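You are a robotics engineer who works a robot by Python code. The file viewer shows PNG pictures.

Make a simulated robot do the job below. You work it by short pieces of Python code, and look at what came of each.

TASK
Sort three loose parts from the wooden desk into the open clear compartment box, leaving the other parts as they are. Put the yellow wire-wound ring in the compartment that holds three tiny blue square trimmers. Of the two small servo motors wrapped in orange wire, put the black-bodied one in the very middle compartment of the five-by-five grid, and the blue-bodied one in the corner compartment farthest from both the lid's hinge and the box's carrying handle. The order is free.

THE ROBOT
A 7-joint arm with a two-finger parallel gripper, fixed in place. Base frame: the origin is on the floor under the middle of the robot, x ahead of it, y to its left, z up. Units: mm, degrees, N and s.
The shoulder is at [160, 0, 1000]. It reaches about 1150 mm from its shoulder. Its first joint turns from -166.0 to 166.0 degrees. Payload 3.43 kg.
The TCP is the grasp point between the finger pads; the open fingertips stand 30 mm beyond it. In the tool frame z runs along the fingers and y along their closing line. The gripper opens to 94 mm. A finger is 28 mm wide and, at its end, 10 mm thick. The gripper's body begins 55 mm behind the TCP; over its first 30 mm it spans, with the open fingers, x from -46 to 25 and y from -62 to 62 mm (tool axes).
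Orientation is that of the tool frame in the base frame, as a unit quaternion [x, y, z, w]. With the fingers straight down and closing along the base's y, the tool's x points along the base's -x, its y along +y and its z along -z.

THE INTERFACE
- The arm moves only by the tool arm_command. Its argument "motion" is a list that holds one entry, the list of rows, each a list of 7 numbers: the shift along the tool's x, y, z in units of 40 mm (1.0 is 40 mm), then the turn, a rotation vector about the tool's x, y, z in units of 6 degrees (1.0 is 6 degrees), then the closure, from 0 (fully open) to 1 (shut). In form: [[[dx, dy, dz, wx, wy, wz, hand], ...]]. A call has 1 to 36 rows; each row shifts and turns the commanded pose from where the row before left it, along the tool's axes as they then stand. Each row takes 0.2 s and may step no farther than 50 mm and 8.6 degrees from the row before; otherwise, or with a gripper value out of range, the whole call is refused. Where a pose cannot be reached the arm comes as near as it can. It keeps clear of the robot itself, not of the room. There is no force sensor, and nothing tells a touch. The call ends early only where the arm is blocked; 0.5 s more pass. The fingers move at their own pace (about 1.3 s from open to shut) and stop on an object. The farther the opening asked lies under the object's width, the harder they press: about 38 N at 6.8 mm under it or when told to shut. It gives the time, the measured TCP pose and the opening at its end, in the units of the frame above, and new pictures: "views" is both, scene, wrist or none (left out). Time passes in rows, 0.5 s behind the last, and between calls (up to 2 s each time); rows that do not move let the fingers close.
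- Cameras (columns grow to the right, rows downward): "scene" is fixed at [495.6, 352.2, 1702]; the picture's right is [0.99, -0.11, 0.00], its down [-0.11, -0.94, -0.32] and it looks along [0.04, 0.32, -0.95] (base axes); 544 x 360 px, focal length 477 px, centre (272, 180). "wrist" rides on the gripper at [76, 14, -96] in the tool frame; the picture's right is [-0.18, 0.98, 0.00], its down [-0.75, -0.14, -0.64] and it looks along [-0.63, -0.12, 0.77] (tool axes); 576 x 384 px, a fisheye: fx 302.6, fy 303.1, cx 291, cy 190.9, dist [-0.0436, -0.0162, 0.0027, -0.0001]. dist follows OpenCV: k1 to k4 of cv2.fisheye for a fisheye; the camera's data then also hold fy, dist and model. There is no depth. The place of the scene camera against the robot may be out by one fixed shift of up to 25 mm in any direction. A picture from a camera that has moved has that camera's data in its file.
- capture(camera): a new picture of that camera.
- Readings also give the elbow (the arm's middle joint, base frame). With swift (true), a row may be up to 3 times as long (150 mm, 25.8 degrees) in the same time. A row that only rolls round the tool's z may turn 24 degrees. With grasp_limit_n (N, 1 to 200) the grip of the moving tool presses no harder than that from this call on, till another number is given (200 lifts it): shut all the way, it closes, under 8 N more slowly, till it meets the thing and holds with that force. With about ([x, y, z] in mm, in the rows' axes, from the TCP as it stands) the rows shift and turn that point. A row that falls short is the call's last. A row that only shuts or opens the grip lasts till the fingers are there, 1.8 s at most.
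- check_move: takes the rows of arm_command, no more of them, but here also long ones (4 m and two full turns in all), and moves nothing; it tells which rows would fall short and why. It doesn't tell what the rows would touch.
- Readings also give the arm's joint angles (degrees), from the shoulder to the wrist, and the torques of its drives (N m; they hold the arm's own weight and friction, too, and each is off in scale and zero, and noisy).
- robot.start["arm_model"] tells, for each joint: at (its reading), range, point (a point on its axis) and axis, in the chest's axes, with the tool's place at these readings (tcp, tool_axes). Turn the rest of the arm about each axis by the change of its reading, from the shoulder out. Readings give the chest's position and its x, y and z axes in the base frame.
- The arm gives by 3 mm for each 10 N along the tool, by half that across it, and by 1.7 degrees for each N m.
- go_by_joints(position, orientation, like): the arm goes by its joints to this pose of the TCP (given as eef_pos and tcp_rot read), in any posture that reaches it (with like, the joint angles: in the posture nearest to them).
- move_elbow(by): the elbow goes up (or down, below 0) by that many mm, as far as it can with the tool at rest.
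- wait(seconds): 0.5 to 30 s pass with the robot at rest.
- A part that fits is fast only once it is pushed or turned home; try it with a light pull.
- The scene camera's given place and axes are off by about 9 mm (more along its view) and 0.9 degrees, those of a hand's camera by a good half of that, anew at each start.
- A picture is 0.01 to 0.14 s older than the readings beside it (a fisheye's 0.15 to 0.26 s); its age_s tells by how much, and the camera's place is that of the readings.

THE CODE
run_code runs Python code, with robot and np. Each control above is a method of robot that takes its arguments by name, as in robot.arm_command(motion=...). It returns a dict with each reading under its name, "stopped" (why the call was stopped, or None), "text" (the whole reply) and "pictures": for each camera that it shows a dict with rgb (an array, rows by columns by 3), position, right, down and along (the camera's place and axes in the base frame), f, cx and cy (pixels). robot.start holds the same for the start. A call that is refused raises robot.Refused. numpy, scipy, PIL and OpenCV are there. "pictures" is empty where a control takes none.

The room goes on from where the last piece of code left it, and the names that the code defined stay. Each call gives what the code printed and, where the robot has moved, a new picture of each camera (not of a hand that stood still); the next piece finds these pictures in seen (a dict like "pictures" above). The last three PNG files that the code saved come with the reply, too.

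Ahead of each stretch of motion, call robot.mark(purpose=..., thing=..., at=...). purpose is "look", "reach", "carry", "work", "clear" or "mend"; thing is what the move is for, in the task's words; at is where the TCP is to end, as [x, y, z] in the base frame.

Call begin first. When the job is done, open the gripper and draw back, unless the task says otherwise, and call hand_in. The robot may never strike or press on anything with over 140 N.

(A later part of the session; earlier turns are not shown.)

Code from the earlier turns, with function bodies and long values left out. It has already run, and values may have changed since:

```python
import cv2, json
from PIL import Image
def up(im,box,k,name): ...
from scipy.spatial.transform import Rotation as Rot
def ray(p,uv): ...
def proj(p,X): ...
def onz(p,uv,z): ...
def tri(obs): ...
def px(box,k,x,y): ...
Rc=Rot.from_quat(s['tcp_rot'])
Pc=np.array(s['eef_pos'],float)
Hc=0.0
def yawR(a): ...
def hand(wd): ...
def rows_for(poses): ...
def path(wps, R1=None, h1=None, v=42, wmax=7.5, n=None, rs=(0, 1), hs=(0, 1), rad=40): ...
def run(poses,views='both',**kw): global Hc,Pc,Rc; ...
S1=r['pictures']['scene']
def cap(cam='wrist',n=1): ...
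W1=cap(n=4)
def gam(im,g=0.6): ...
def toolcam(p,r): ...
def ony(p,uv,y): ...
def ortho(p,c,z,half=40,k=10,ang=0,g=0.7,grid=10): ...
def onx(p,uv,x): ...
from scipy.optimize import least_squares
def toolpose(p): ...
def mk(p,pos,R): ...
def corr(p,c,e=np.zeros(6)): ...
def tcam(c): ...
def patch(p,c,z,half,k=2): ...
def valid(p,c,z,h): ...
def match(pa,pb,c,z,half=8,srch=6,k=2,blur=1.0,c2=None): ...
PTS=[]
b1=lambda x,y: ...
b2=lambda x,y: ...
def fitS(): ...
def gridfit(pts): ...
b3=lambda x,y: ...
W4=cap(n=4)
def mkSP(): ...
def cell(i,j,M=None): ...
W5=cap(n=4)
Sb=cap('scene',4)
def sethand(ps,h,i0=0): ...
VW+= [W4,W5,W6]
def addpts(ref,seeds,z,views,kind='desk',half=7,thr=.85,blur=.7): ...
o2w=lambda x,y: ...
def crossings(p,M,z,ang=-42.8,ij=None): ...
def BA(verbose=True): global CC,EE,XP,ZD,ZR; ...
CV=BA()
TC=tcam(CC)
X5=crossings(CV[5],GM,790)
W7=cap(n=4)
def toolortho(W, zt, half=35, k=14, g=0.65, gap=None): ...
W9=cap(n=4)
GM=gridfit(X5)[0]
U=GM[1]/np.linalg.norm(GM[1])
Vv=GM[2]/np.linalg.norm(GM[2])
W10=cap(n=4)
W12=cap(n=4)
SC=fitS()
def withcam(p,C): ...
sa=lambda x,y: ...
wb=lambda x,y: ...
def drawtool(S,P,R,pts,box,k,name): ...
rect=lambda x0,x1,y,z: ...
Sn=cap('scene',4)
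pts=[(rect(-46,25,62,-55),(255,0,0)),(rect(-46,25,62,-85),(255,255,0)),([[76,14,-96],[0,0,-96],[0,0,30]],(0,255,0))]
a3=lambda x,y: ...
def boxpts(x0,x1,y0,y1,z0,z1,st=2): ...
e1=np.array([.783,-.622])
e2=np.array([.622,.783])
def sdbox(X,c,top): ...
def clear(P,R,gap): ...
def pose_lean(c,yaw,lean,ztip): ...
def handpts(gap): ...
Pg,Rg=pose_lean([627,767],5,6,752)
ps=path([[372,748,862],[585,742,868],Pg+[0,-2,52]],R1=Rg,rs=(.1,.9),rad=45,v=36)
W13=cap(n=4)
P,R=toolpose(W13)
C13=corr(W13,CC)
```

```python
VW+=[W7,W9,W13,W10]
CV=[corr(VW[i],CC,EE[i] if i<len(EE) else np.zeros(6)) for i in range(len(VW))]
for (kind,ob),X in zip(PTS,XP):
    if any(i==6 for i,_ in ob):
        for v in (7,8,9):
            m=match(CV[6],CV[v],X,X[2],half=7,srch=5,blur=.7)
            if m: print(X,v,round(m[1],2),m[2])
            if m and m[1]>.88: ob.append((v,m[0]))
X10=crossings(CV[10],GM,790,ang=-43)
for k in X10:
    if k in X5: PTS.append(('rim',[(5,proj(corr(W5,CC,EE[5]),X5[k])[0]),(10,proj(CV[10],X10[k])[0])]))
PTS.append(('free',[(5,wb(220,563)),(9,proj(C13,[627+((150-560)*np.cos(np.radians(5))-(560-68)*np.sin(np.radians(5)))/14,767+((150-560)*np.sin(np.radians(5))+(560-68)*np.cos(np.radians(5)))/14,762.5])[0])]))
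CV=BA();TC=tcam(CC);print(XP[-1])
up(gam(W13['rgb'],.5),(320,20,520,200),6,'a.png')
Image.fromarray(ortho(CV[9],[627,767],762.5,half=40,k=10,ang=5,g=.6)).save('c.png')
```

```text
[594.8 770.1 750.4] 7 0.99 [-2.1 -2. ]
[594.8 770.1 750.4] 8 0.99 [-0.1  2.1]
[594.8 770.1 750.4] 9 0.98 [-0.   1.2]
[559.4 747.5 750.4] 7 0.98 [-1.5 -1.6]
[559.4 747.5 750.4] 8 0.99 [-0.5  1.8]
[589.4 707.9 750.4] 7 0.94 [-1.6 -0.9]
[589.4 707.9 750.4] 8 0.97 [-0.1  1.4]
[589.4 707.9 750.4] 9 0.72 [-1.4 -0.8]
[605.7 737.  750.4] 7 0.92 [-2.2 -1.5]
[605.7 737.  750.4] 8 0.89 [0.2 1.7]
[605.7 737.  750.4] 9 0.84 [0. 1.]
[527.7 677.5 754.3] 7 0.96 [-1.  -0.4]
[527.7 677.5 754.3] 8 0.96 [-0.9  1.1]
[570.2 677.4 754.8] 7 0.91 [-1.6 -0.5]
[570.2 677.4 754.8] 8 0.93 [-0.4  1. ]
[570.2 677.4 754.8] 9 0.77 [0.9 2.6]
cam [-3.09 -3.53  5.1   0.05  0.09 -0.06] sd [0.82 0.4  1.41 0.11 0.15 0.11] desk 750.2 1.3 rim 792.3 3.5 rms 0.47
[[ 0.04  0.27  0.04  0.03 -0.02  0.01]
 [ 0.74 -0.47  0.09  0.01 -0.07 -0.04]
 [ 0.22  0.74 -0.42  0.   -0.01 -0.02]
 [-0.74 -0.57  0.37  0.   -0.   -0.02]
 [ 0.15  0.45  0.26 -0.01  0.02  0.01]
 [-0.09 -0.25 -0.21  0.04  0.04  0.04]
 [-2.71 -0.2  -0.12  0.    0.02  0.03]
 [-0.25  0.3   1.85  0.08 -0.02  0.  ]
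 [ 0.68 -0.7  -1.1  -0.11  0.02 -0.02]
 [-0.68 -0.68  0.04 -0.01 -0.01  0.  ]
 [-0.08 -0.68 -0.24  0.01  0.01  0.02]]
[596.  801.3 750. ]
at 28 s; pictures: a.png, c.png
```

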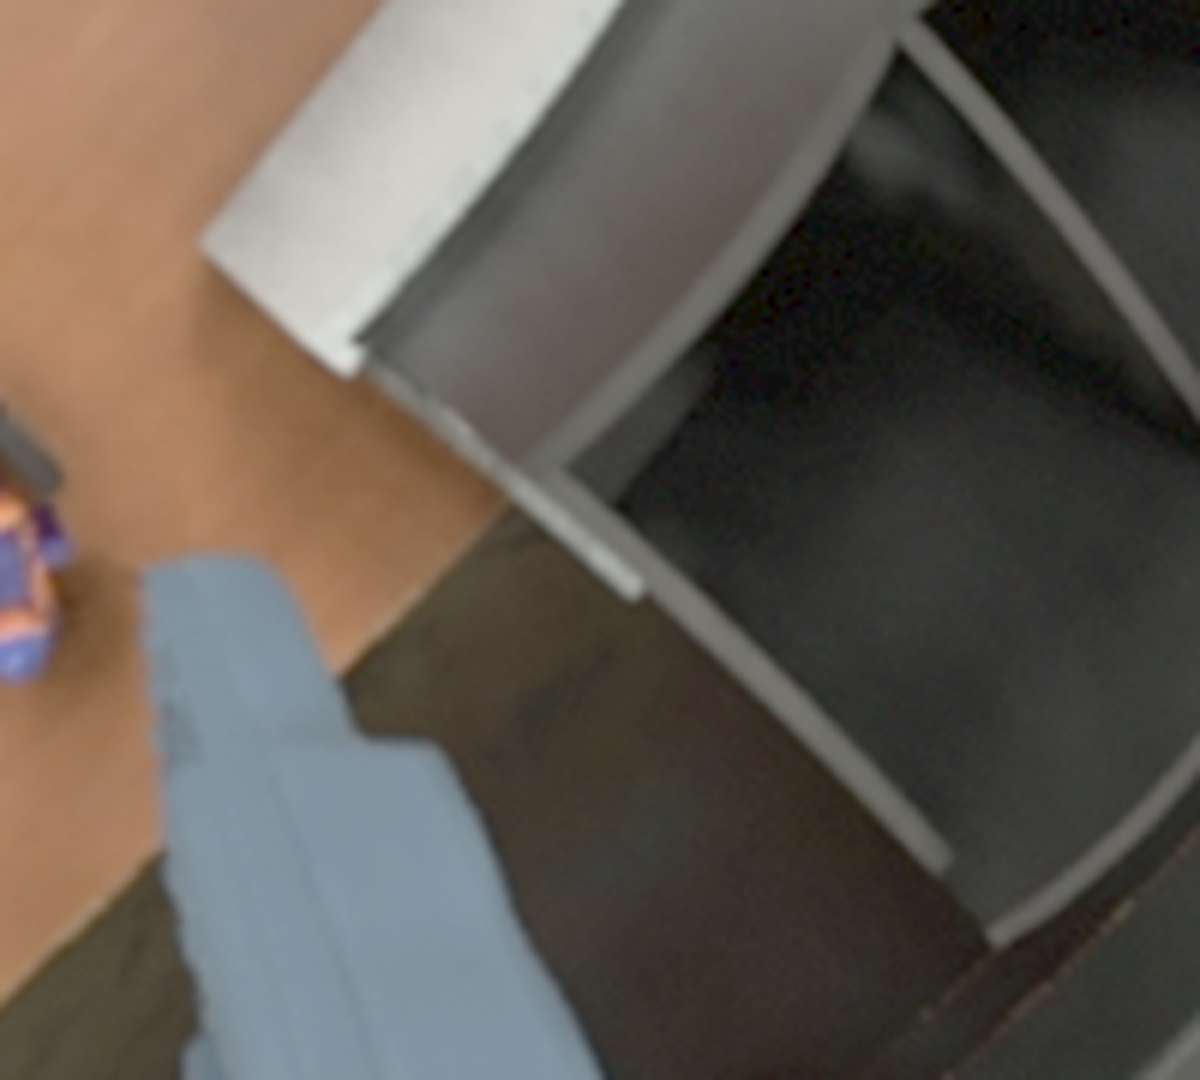

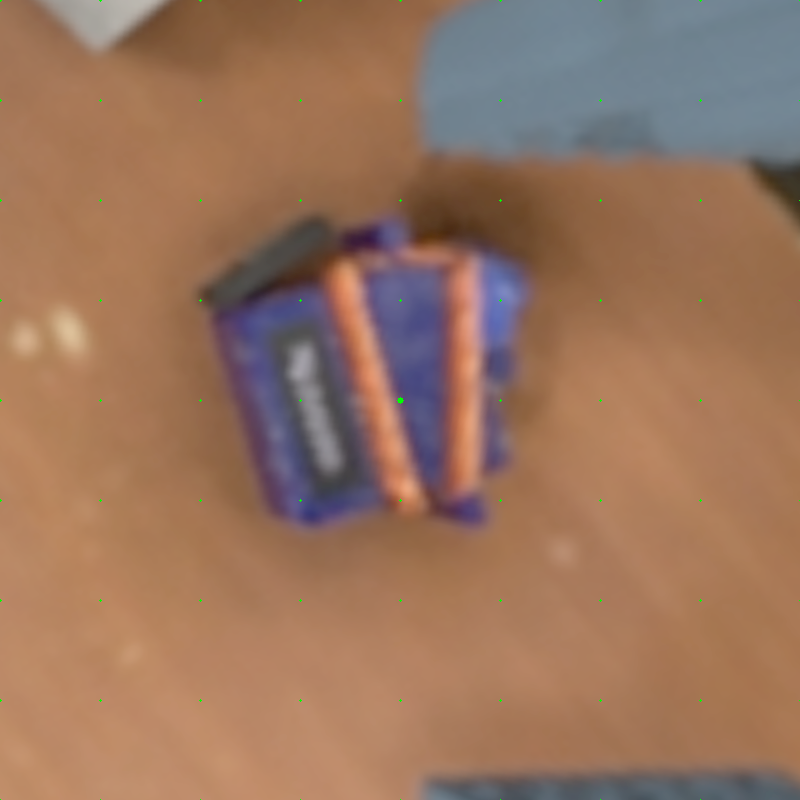

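```python
wc=lambda x,y:px((320,20),6,x,y)
print('near top',tri([(SC,sa(918,768)),(CV[5],wb(448,820)),(CV[9],wc(528,468))]))
print('far top',tri([(SC,sa(1027,615)),(CV[9],wc(940,872))]))
print('back top',tri([(SC,sa(1028,590)),(CV[9],wc(995,942))]))
print('white far',tri([(SC,sa(1024,755)),(CV[9],wc(638,598))]))
print('white near',tri([(CV[5],wb(343,722)),(CV[9],wc(345,378))]))
Pg,Rg=pose_lean([626.7,770],5,6,751.7);print(Pg,clear(Pg,Rg,46),clear(Pg,Rg,42))
```

```text
near top (array([597.2, 807.3, 831.7]), [0.9, 0.7, 0.9])
far top (array([628.5, 846.5, 828.7]), [0.4, 0.4])
back top (array([628.1, 846. , 839.5]), [0.1, 0.1])
white far (array([633.3, 848. , 759.4]), [0.1, 0.1])
white near (array([598.4, 802.4, 799.3]), [1.5, 1.5])
[629.8 770.3 783. ] {'finger': 8.8, 'block': 12.7, 'body': 7.1} {'finger': 10.1, 'block': 14.1, 'body': 7.1}
at 28 s; pictures: none, as the robot has not moved
```

```python
r=run(path([[630.6,770.3,806],[630.6,770.5,781.2]],v=14,rad=15),views='none')
W14=cap(n=4)
P,R=toolpose(W14);print(P,(R*Rc.inv()).as_rotvec(degrees=True))
C14=corr(W14,CC)
up(gam(W14['rgb'],.6),(200,60,400,210),7,'b.png')
Image.fromarray(ortho(C14,[627,767],762.5,half=40,k=10,ang=5,g=.6)).save('c.png')
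# height check from desk marks
def hcheck(W):
    C=corr(W,CC);obs=[]
    for (kind,ob),X in zip(PTS,XP):
        if kind!='desk': continue
        ref=min(ob,key=lambda o:np.linalg.norm(CV[o[0]]['position']-X))[0]
        m=match(CV[ref],C,X,ZD,half=7,srch=5,blur=.7)
        if m and m[1]>.85: obs.append((X,m[0]))
    if len(obs)<2: print('too few');return
    so=least_squares(lambda e:np.r_[np.concatenate([(proj(corr(W,CC,e),X)[0]-uv)/.4 for X,uv in obs]),e[:3]/2,e[3:]/.1],np.zeros(6),loss='soft_l1')
    print(len(obs),'pose fix',so.x,'true',toolpose(W)[0]+so.x[:3])
hcheck(W14)
```

```text
13 rows 6 t 29.5 stopped None pos [630.8, 770.3, 783.9] err [ 0.2 -0.2  2.7] rerr [ 0.1 -0.  -0.3] w 44.1 
 j [-56.3, 72.4, 4.2, 38.9, 0.8, 72.2, 52.6] tq [0.2, -49.72, -0.23, -12.35, -0.16, 0.1, -0.04]
[631.4 770.8 784.1] [ 0.1  0.  -0.2]
3 pose fix [-1.5 -1.   0.8 -0.   0.  -0. ] true [629.9 769.8 784.8]
at 29 s; pictures: scene, wrist, b.png, c.png
```

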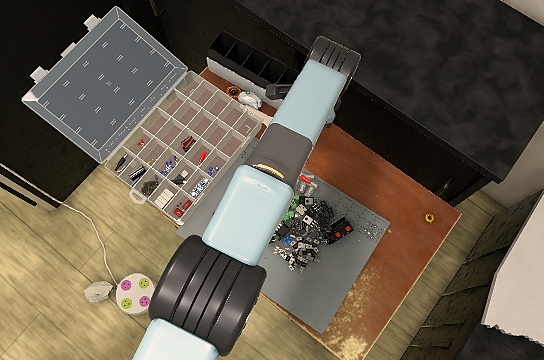

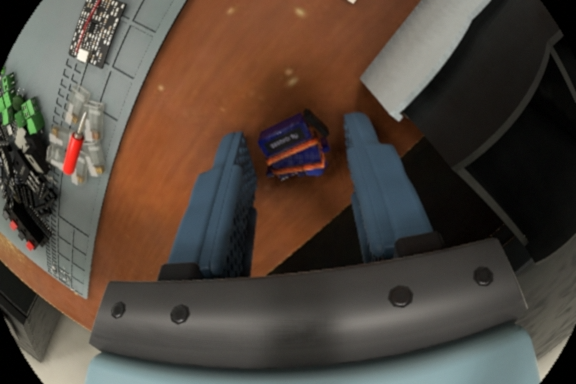

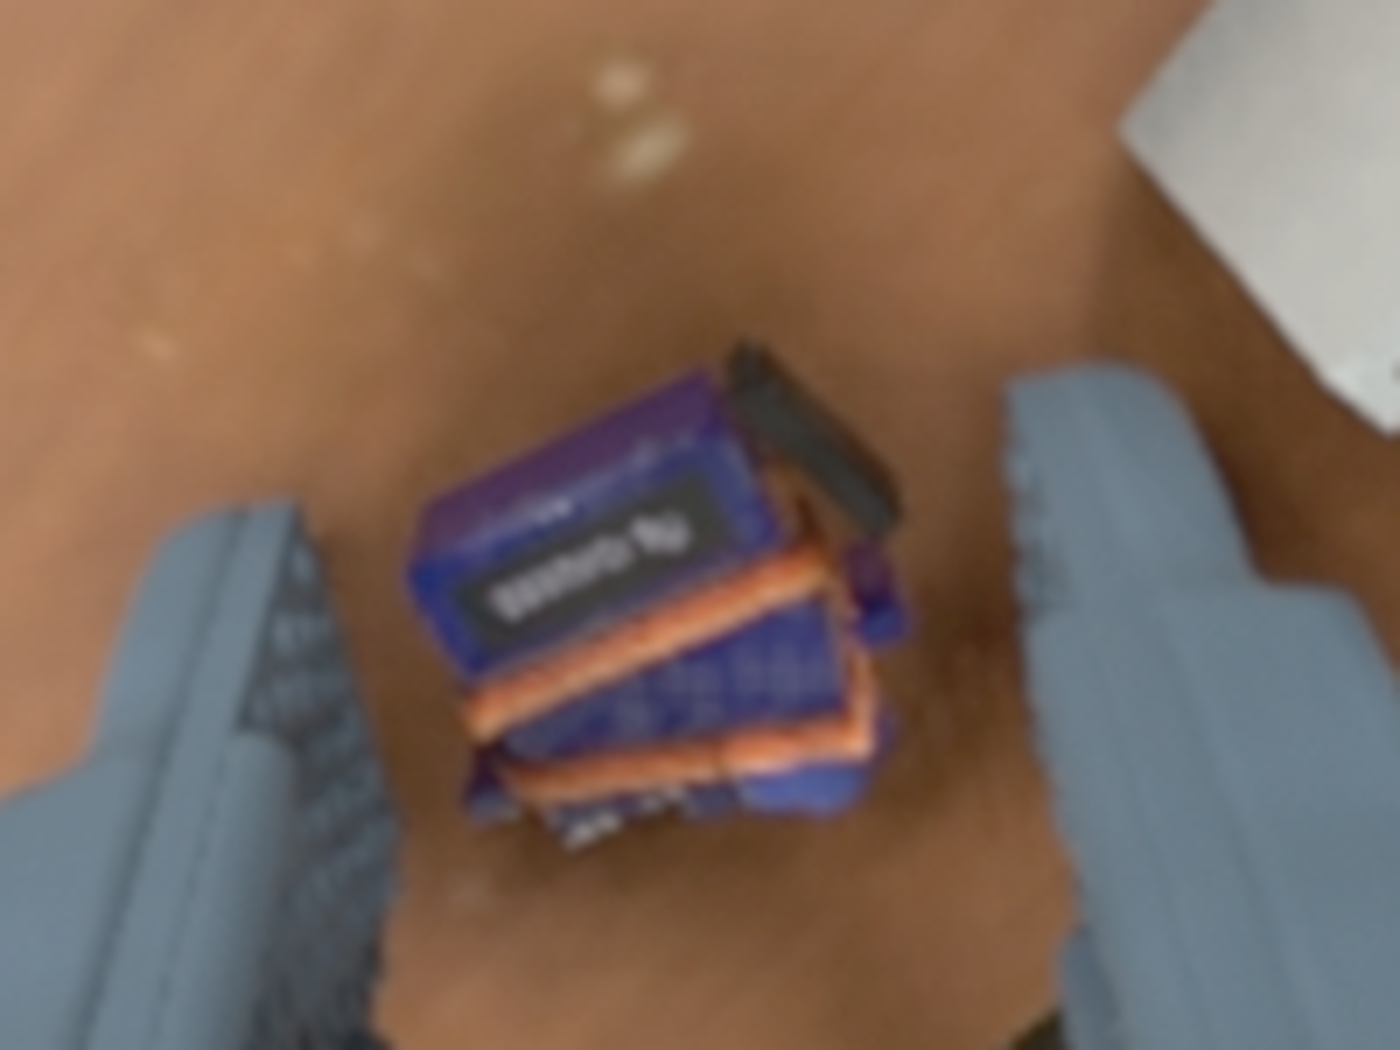

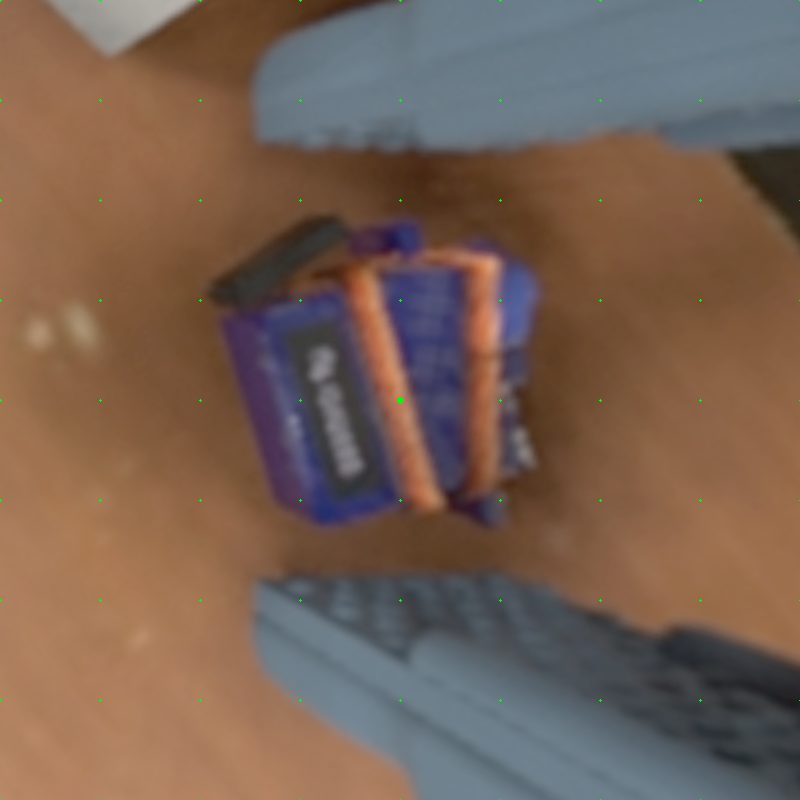

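```python
p=Pc+[0,0,-1.5]
r=run([(p,Rc,Hc),(p,Rc,1.0)],views='none',grasp_limit_n=25)
W15=cap(n=2)
if 28<r['width']<36:
    robot.mark(purpose='carry',thing='blue-bodied servo motor',at=[503,774,822])
    r=run(path([Pc+[0,-4,32]],v=12),views='none')
    W16=cap(n=4)
    A=gam(W15['rgb'],.55)[95:205,235:355];B=gam(W16['rgb'],.55)[95:205,235:355]
    Image.fromarray(np.hstack([A,B])).resize((1680,770),Image.LANCZOS).save('b.png')
```

```text
14 rows 2 t 30.7 stopped None pos [630.1, 771.8, 782.3] err [-0.5  1.3  2.6] rerr [ 0.1 -0.  -0.3] w 32.1 
 j [-56.2, 72.5, 4.2, 39.0, 0.8, 72.1, 52.6] tq [-0.8, -47.62, 0.45, -11.78, -0.07, 0.06, -0.02]
15 rows 4 t 31.9 stopped None pos [630.0, 765.3, 814.5] err [-0.6 -1.2  2.8] rerr [ 0.   0.1 -0.3] w 32.1 
 j [-56.0, 69.8, 4.3, 40.4, 0.9, 73.4, 52.5] tq [-0.25, -50.01, 0.56, -13.36, -0.16, 0.19, -0.01]
at 32 s; pictures: scene, wrist, b.png
```

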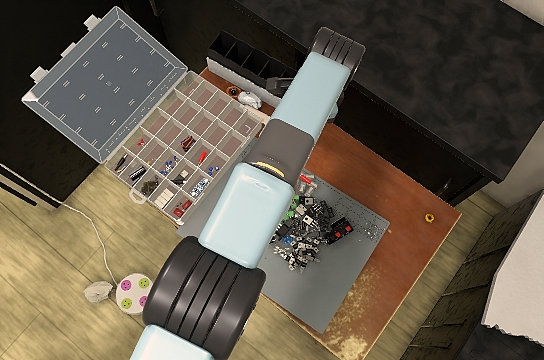

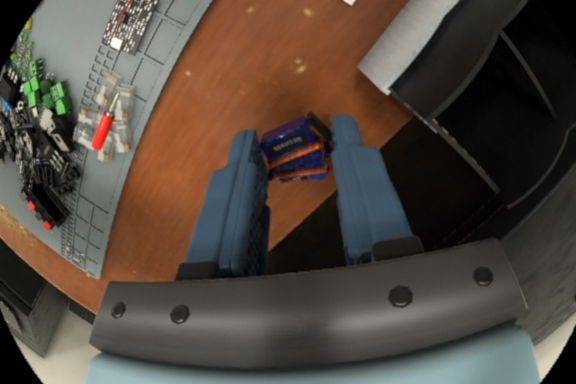

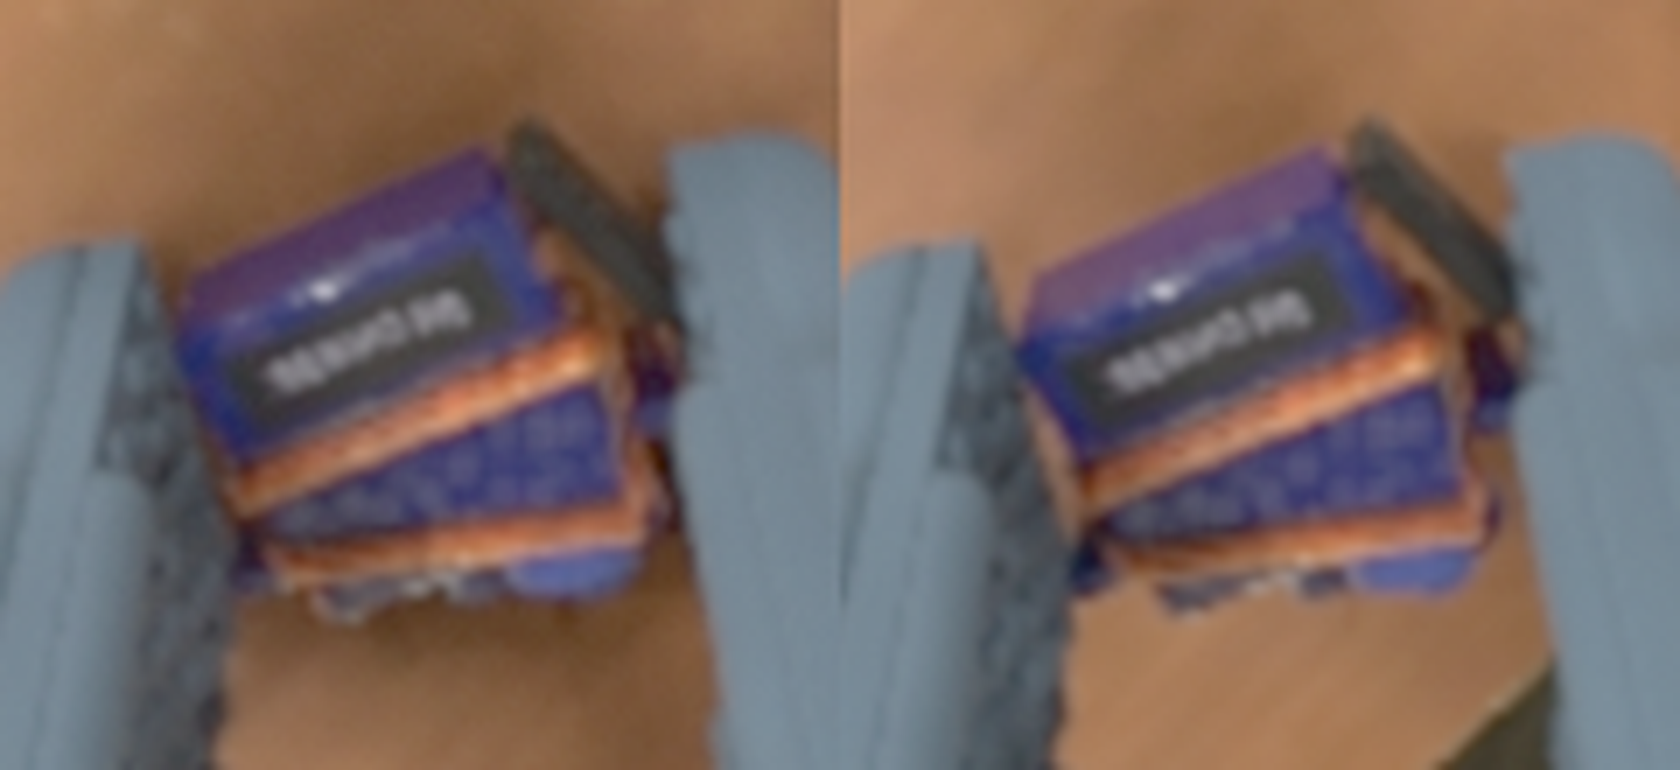

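```python
print(cell(4,4))
Pp,Rp=pose_lean(cell(4,4)+0.7*U,-43,6,806)
ps=path([[622,755,852],[540,757,852],Pp],R1=Rp,v=24,rad=35)
print([min(clear(p,r_,34).values()) for p,r_,h in ps],[round(p[2]) for p,r_,h in ps])
r=run(ps,views='none')
W17=cap(n=4)
P,R=toolpose(W17);print(P,(R*Rc.inv()).as_rotvec(degrees=True))
C17=corr(W17,CC);tip=P+R.apply([0,0,30]);print('tip',tip)
Image.fromarray(ortho(C17,tip,791,half=60,k=10,ang=-43,g=.9)).save('c.png')
X17=crossings(C17,GM,791,ang=-43);print(X17,gridfit(X17))
```

```text
[503.3 774.5]
[17.4, 17.4, 21.0, 24.7, 31.2, 39.3, 47.4, 50.9, 51.6] [819, 832, 847, 852, 852, 850, 845, 840, 837]
16 rows 9 t 34.2 stopped None pos [506.6, 772.9, 840.5] err [0.5 1.  3.2] rerr [0.2 0.2 0.1] w 32.1 
 j [-66.6, 56.8, -4.2, 64.5, 11.2, 57.6, 101.3] tq [-0.06, -45.25, -1.49, -11.96, -0.16, 0.12, -0.09]
[507.2 772.6 839.9] [0.  0.1 0.2]
tip [504.8 774.7 810.1]
{(2, 1): array([297.1, 698.4, 791. ]), (2, 2): array([334.9, 739.3, 791. ]), (3, 1): array([325.9, 672. , 791. ]), (3, 2): array([363.6, 712.6, 791. ]), (3, 3): array([401.5, 753.3, 791. ]), (3, 4): array([439.5, 794.1, 791. ]), (4, 1): array([354.4, 645.1, 791. ]), (4, 2): array([392.3, 685.7, 791. ]), (4, 3): array([430.3, 726.5, 791. ]), (4, 4): array([468.3, 767.3, 791. ])} (array([[368.3, 746.3],
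       [ 28.7, -26.7],
       [ 37.9,  40.7]]), np.float64(39.235825473371584), np.float64(55.65030481499639), np.float64(-42.95735362282888), np.float64(47.06983617687555), np.float64(0.14250233111312127))
at 34 s; pictures: scene, wrist, c.png
```

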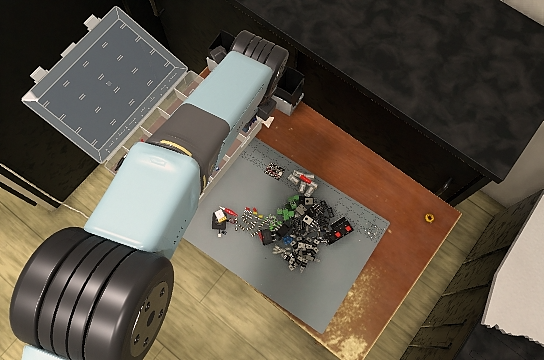

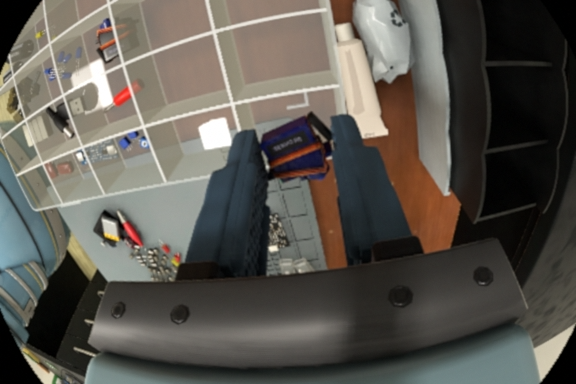

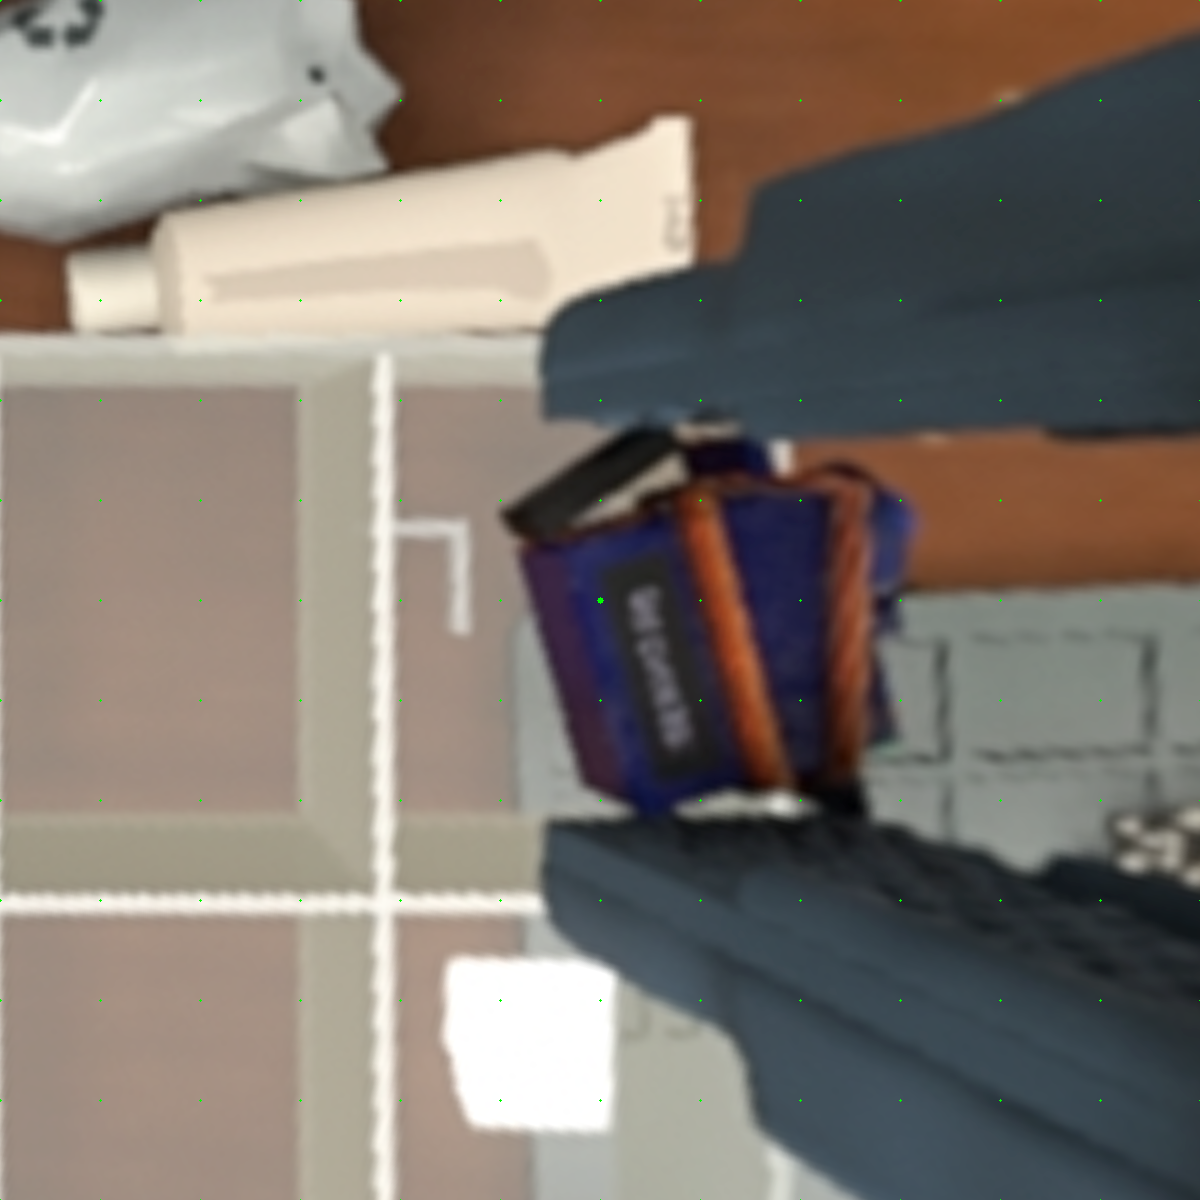

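```python
t=Pc[:2]-1.0*U-2.0*Vv
r=run(path([[t[0],t[1],Pc[2]-15.3]],v=7),views='none')
W18=cap(n=4)
P,R=toolpose(W18);C18=corr(W18,CC);tip=P+R.apply([0,0,30]);print('tip',tip)
Image.fromarray(ortho(C18,tip,791,half=50,k=12,ang=-43,g=.9)).save('c.png')
X18=crossings(C18,GM,791,ang=-43);print(gridfit(X18))
```

```text
17 rows 4 t 35.5 stopped None pos [503.0, 771.9, 823.4] err [-1.   0.8  1.4] rerr [0.1 0.3 0.1] w 32.1 
 j [-66.7, 57.5, -4.1, 65.1, 11.3, 56.2, 101.2] tq [-0.29, -45.63, -0.94, -11.61, -0.1, -0.04, -0.04]
tip [501.5 774.  793.3]
(array([[369.1, 747.3],
       [ 28.3, -26.4],
       [ 37.4,  40.2]]), np.float64(38.710709168142856), np.float64(54.87735890737562), np.float64(-43.00984908115582), np.float64(47.06122017082092), np.float64(0.18296659811130667))
at 36 s; pictures: scene, wrist, c.png
```

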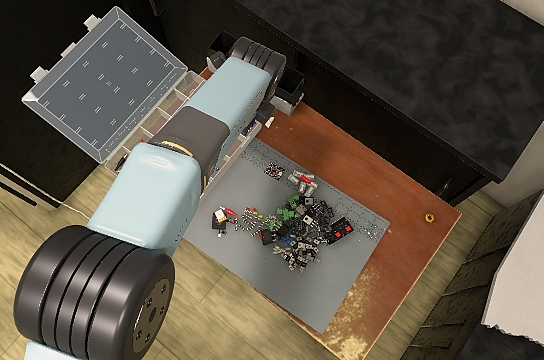

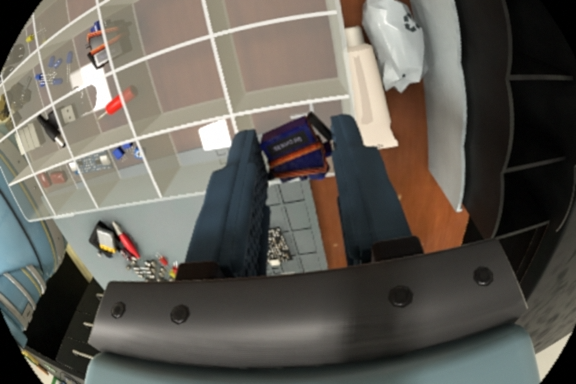

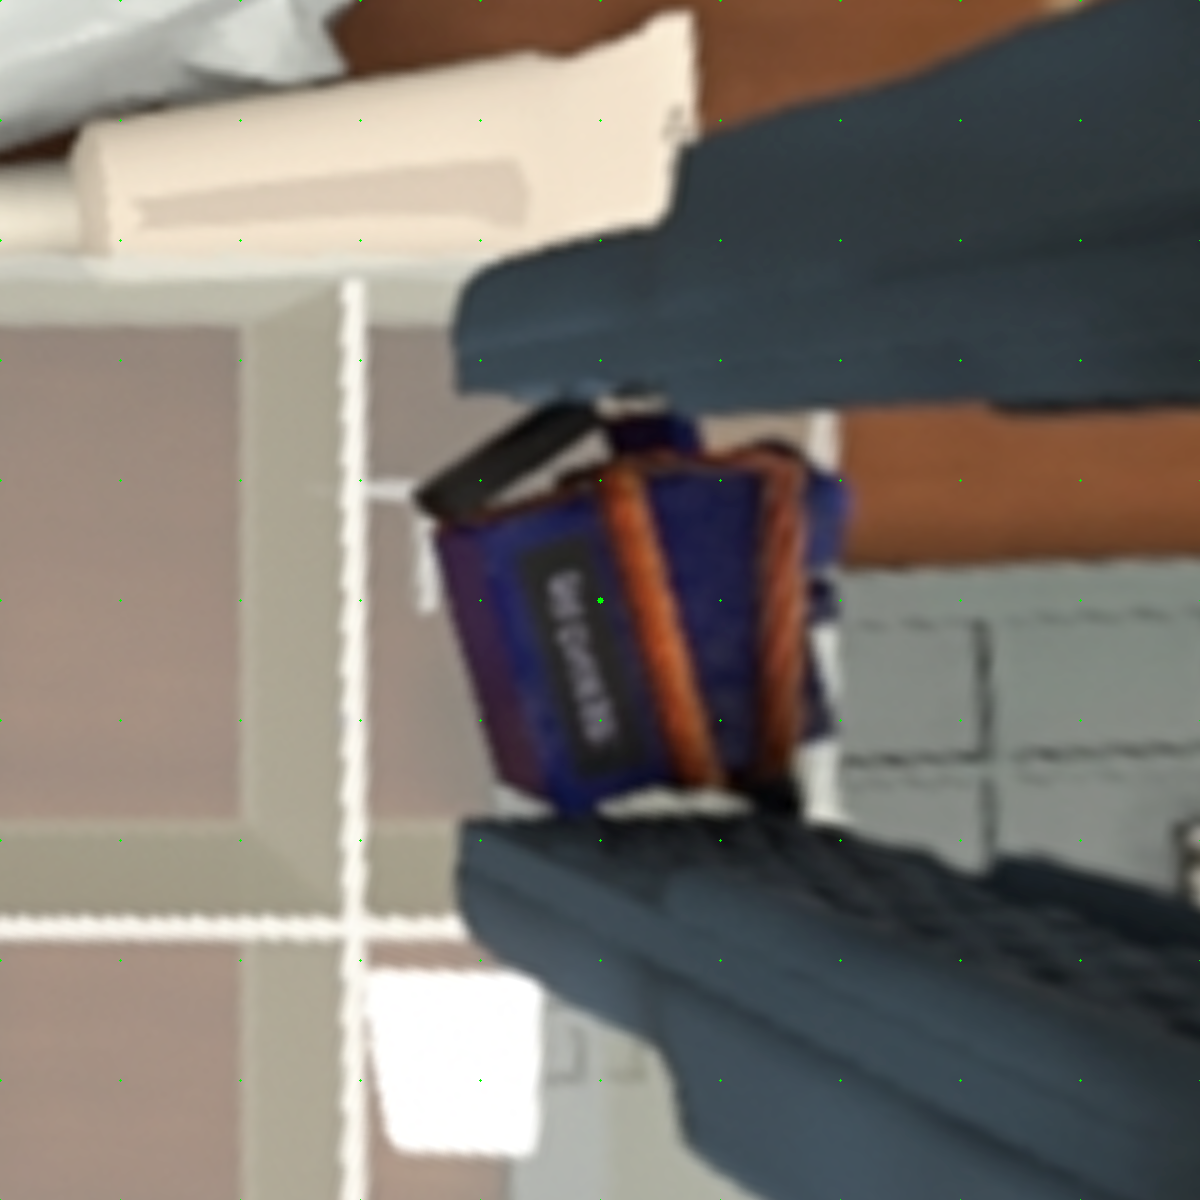

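```python
robot.mark(purpose='clear',thing='blue-bodied servo motor',at=[float(v) for v in Pc])
r=run([(Pc,Rc,hand(40))],views='none')
W19=cap(n=4)
up(gam(W19['rgb'],.8),(180,30,420,210),6,'b.png')
C4=corr(W4,CC,EE[4])
Image.fromarray(np.hstack([ortho(C4,[850,540],756,half=22,k=18,g=.8),ortho(withcam(Sb,SC),[850,540],756,half=22,k=18,g=.8)])).save('c.png')
```

```text
18 rows 1 t 36.4 stopped None pos [502.6, 772.2, 823.9] err [-1.4  1.1  1.9] rerr [0.1 0.3 0.1] w 40.6 
 j [-66.7, 57.5, -4.1, 65.1, 11.3, 56.2, 101.2] tq [0.52, -45.01, -1.61, -12.21, -0.09, -0.01, -0.05]
at 36 s; pictures: scene, wrist, b.png, c.png
```

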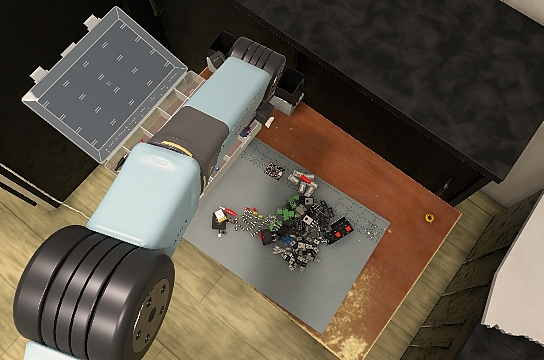

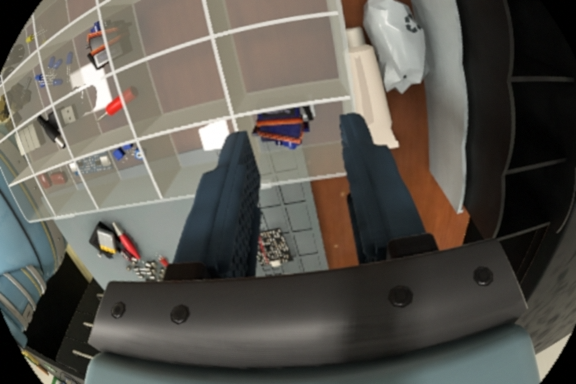

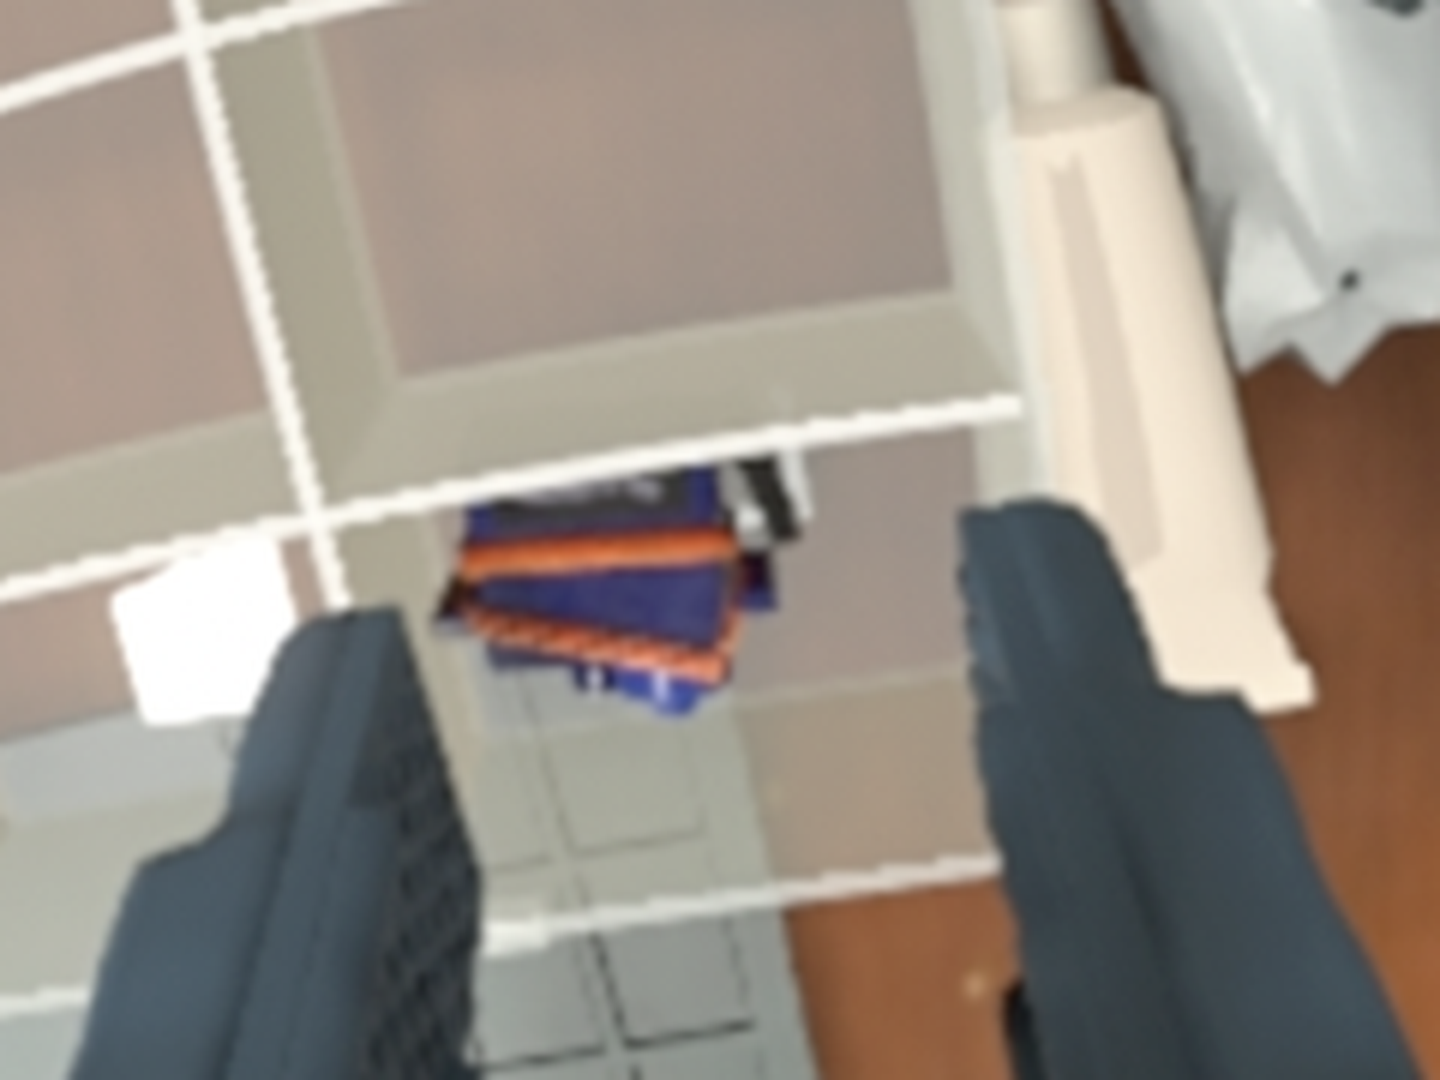

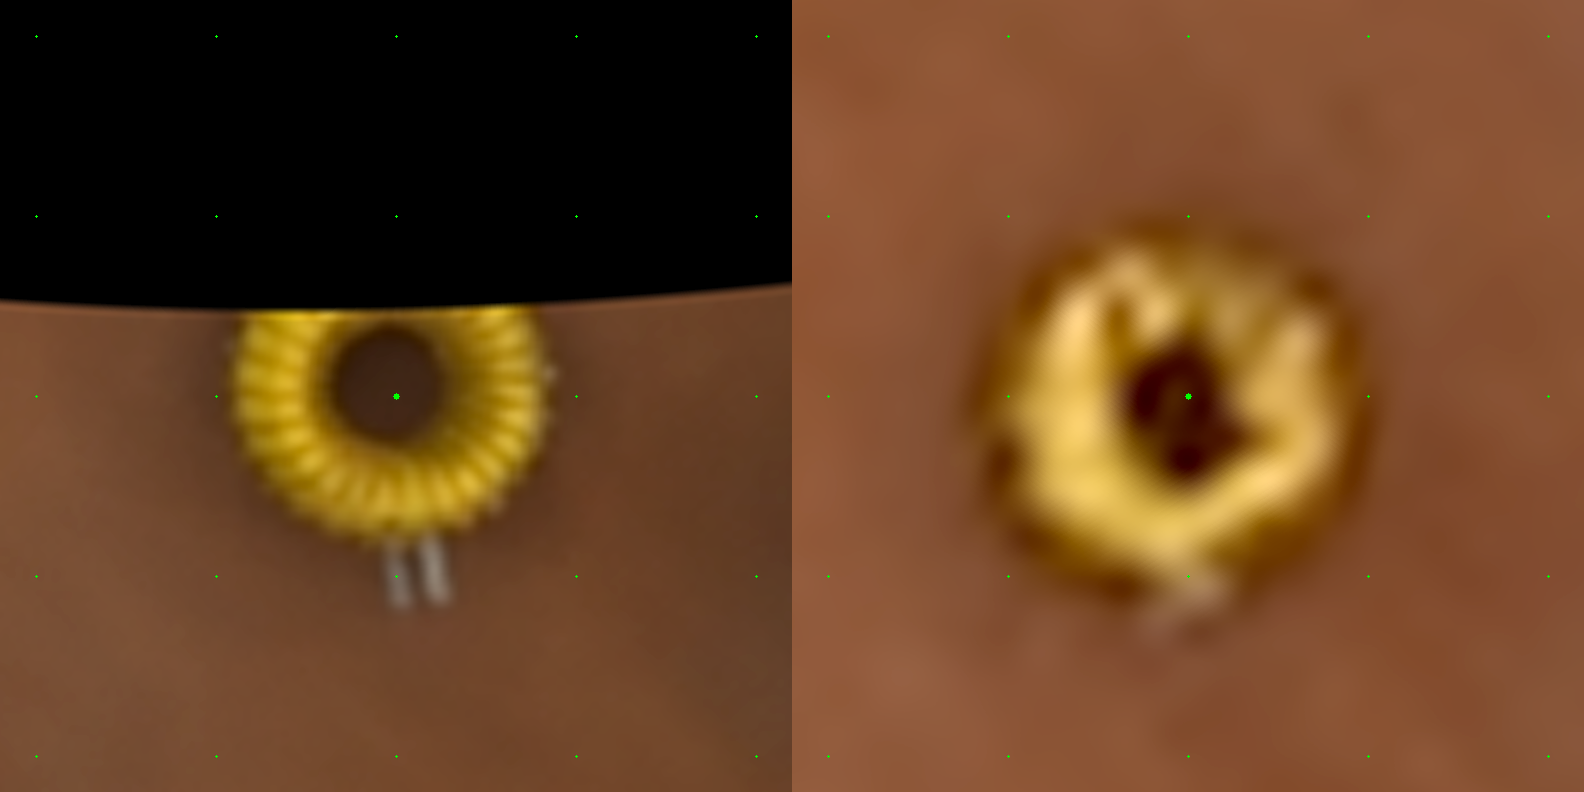

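```python
c42=cell(4,2);print(c42)
ims=[]
for p in (withcam(Sb,SC),CV[10],corr(W12,CC),C17,corr(W19,CC),CV[5]):
    o=ortho(p,c42,756,half=35,k=8,ang=-43,g=1.0)
    cv2.rectangle(o,(int((35-19)*8),int((35-27)*8)),(int((35+19)*8),int((35+27)*8)),(255,0,0),1);ims.append(o)
Image.fromarray(np.vstack([np.hstack(ims[:3]),np.hstack(ims[3:])])).save('c.png')
```

```text
[427.2 693. ]
at 36 s; pictures: c.png
```

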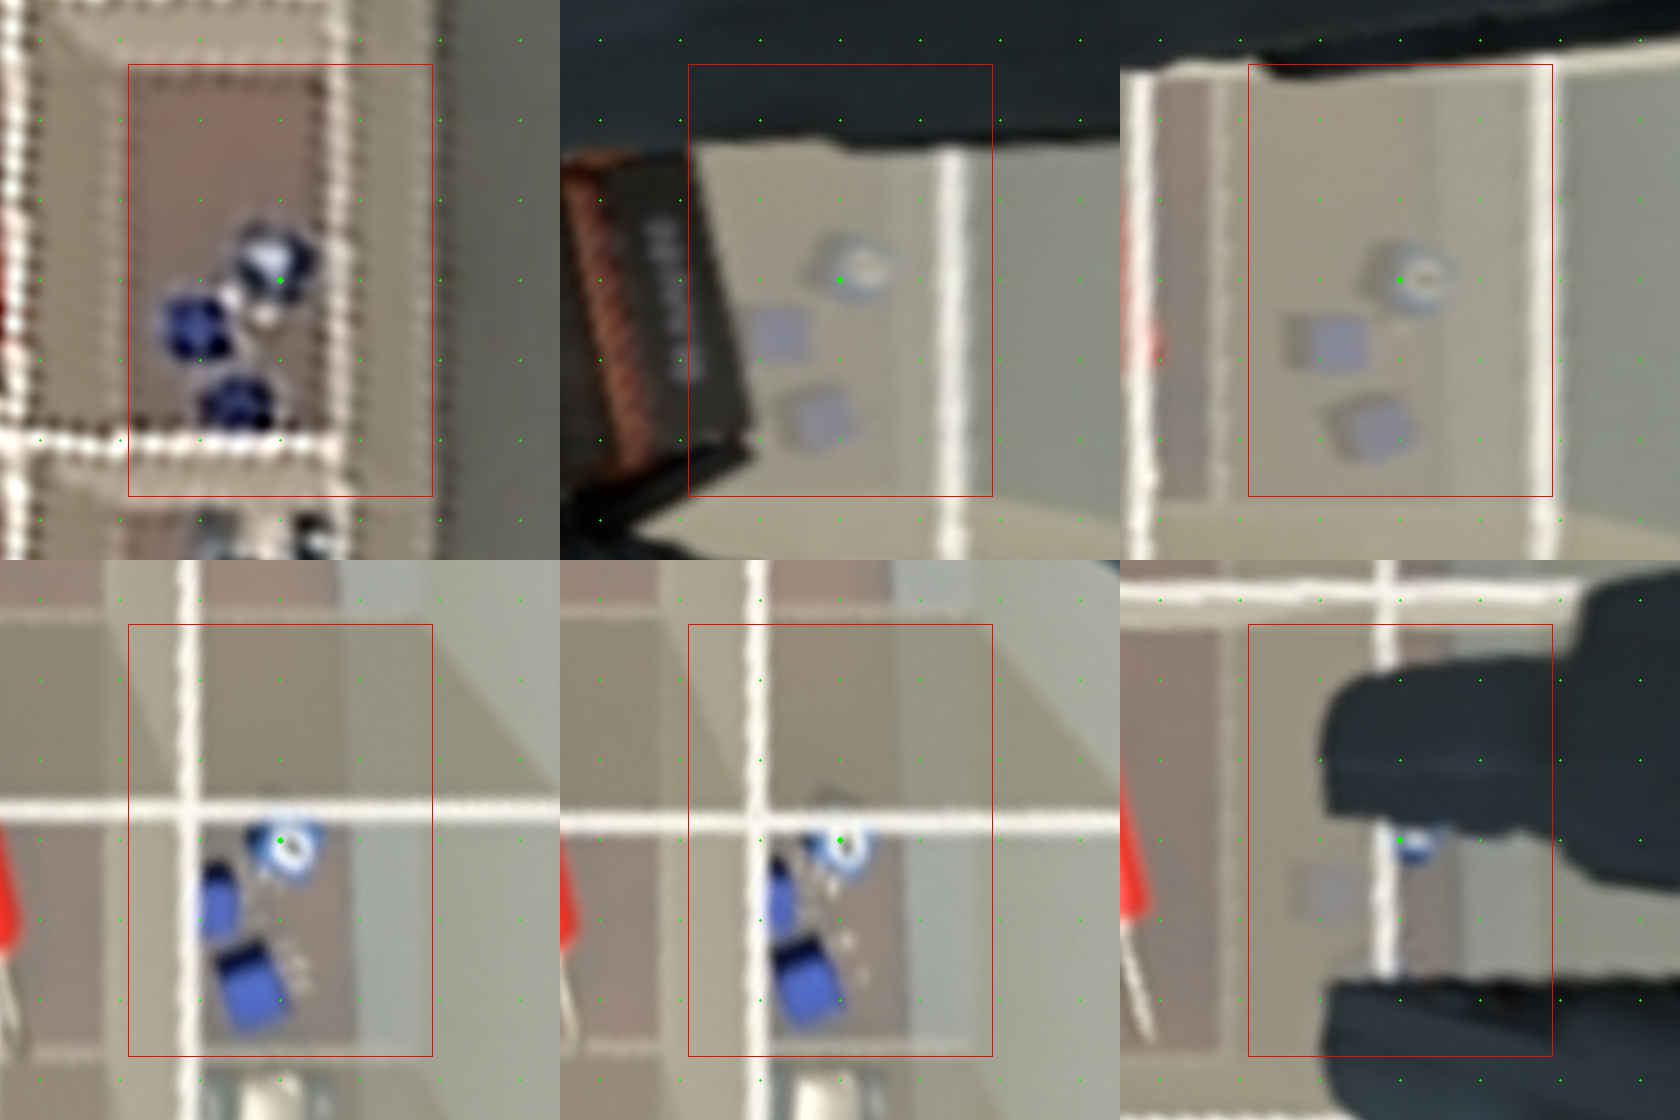

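```python
robot.mark(purpose='reach',thing='yellow wire-wound ring',at=[849.6,536,780.5])
ps=sethand(path([[510,765,858],[815,560,858],[850,536,812]],R1=yawR(-90),rs=(.12,.88),rad=45,v=42),hand(30),3)
print([min(clear(p,r_,42).values()) for p,r_,h in ps],[round(p[2]) for p,r_,h in ps])
print(robot.check_move(motion=[rows_for(ps)])['text'])
r=run(ps,views='none')
W20=cap(n=4)
P,R=toolpose(W20);print(P,(R*Rc.inv()).as_rotvec(degrees=True));hcheck(W20)
C20=corr(W20,CC)
Image.fromarray(ortho(C20,[850,540],753.5,half=30,k=16,ang=-90,g=.7)).save('c.png')
```

```text
[49.7, 53.5, 50.2, 64.2, 97.8, 136.5, 177.2, 211.0, 239.3, 269.9, 297.6, 313.4, 321.0] [835, 853, 858, 858, 858, 858, 858, 858, 858, 856, 840, 822, 812]
every row is in reach
19 rows 13 t 39.4 stopped None pos [849.6, 536.9, 813.8] err [-0.4  0.9  1.8] rerr [0.2 0.2 0.1] w 30.1 
 j [-45.2, 63.7, -17.0, 55.1, 17.4, 63.2, 119.3] tq [-0.57, -47.77, -4.15, -11.6, -0.26, -0.05, 0.03]
[850.  536.9 813.9] [0.2 0.3 0.1]
9 pose fix [-1.6  0.7  2.1  0.   0.   0.1] true [848.4 537.5 816. ]
at 39 s; pictures: scene, wrist, c.png
```

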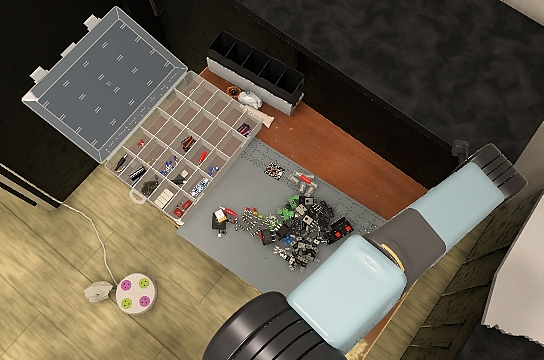

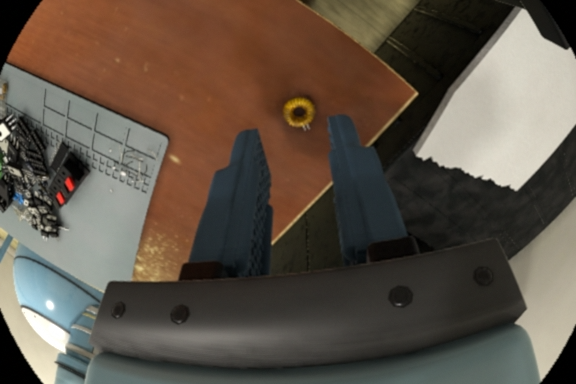

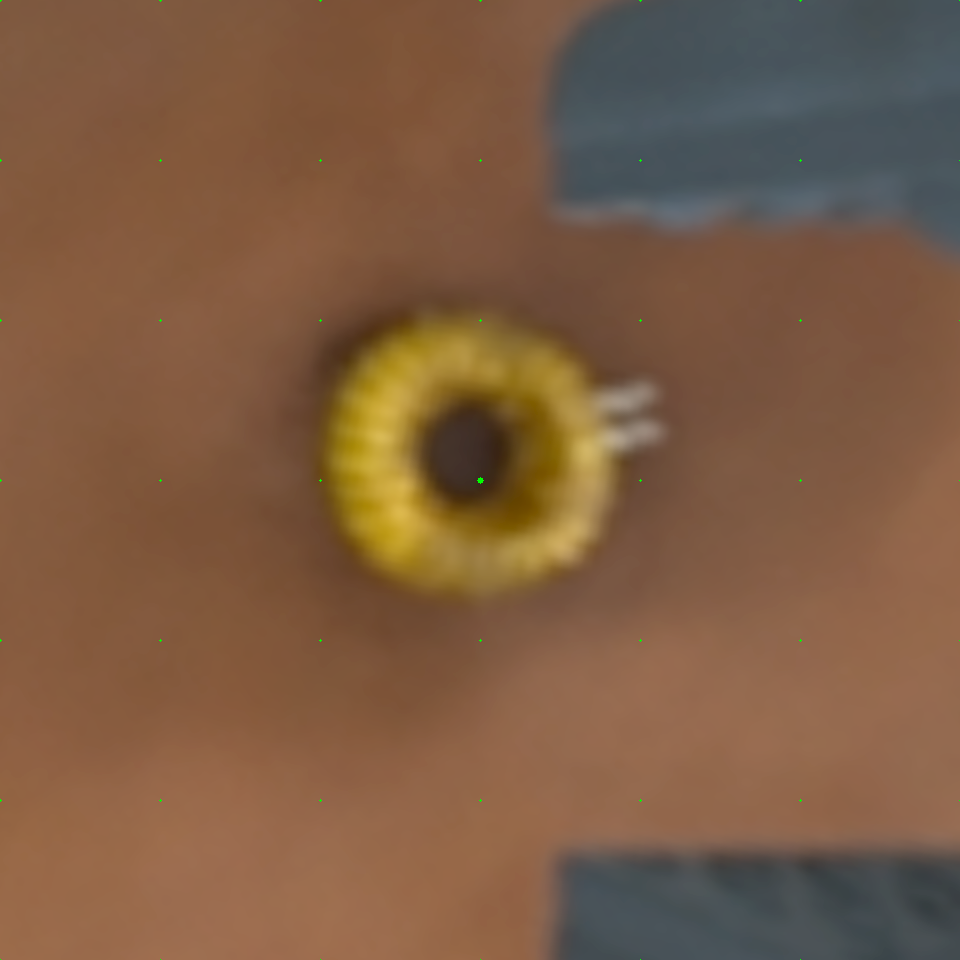

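```python
ps=path([[850.2,535.2,782.5]],v=12);ps.append(ps[-1])
r=run(ps,views='none')
W21=cap(n=4)
P,R=toolpose(W21);print(P,(R*Rc.inv()).as_rotvec(degrees=True));hcheck(W21)
up(gam(W21['rgb'],.6),(215,80,385,200),8,'b.png')
Image.fromarray(toolortho(W21,P[2]-753.2,half=30,k=14,gap=32)).save('c.png')
```

```text
20 rows 5 t 40.8 stopped None pos [850.8, 535.2, 784.7] err [0.6 0.  2.2] rerr [0.2 0.1 0.2] w 30.1 
 j [-45.1, 65.5, -16.7, 55.5, 17.6, 61.1, 119.1] tq [-0.56, -47.22, -4.04, -11.44, -0.17, -0.04, 0.01]
[849.3 535.6 785.5] [0.2 0.  0.2]
9 pose fix [ 0.7  0.4 -0.3  0.  -0.   0. ] true [850.1 536.  785.3]
at 41 s; pictures: scene, wrist, b.png, c.png
```

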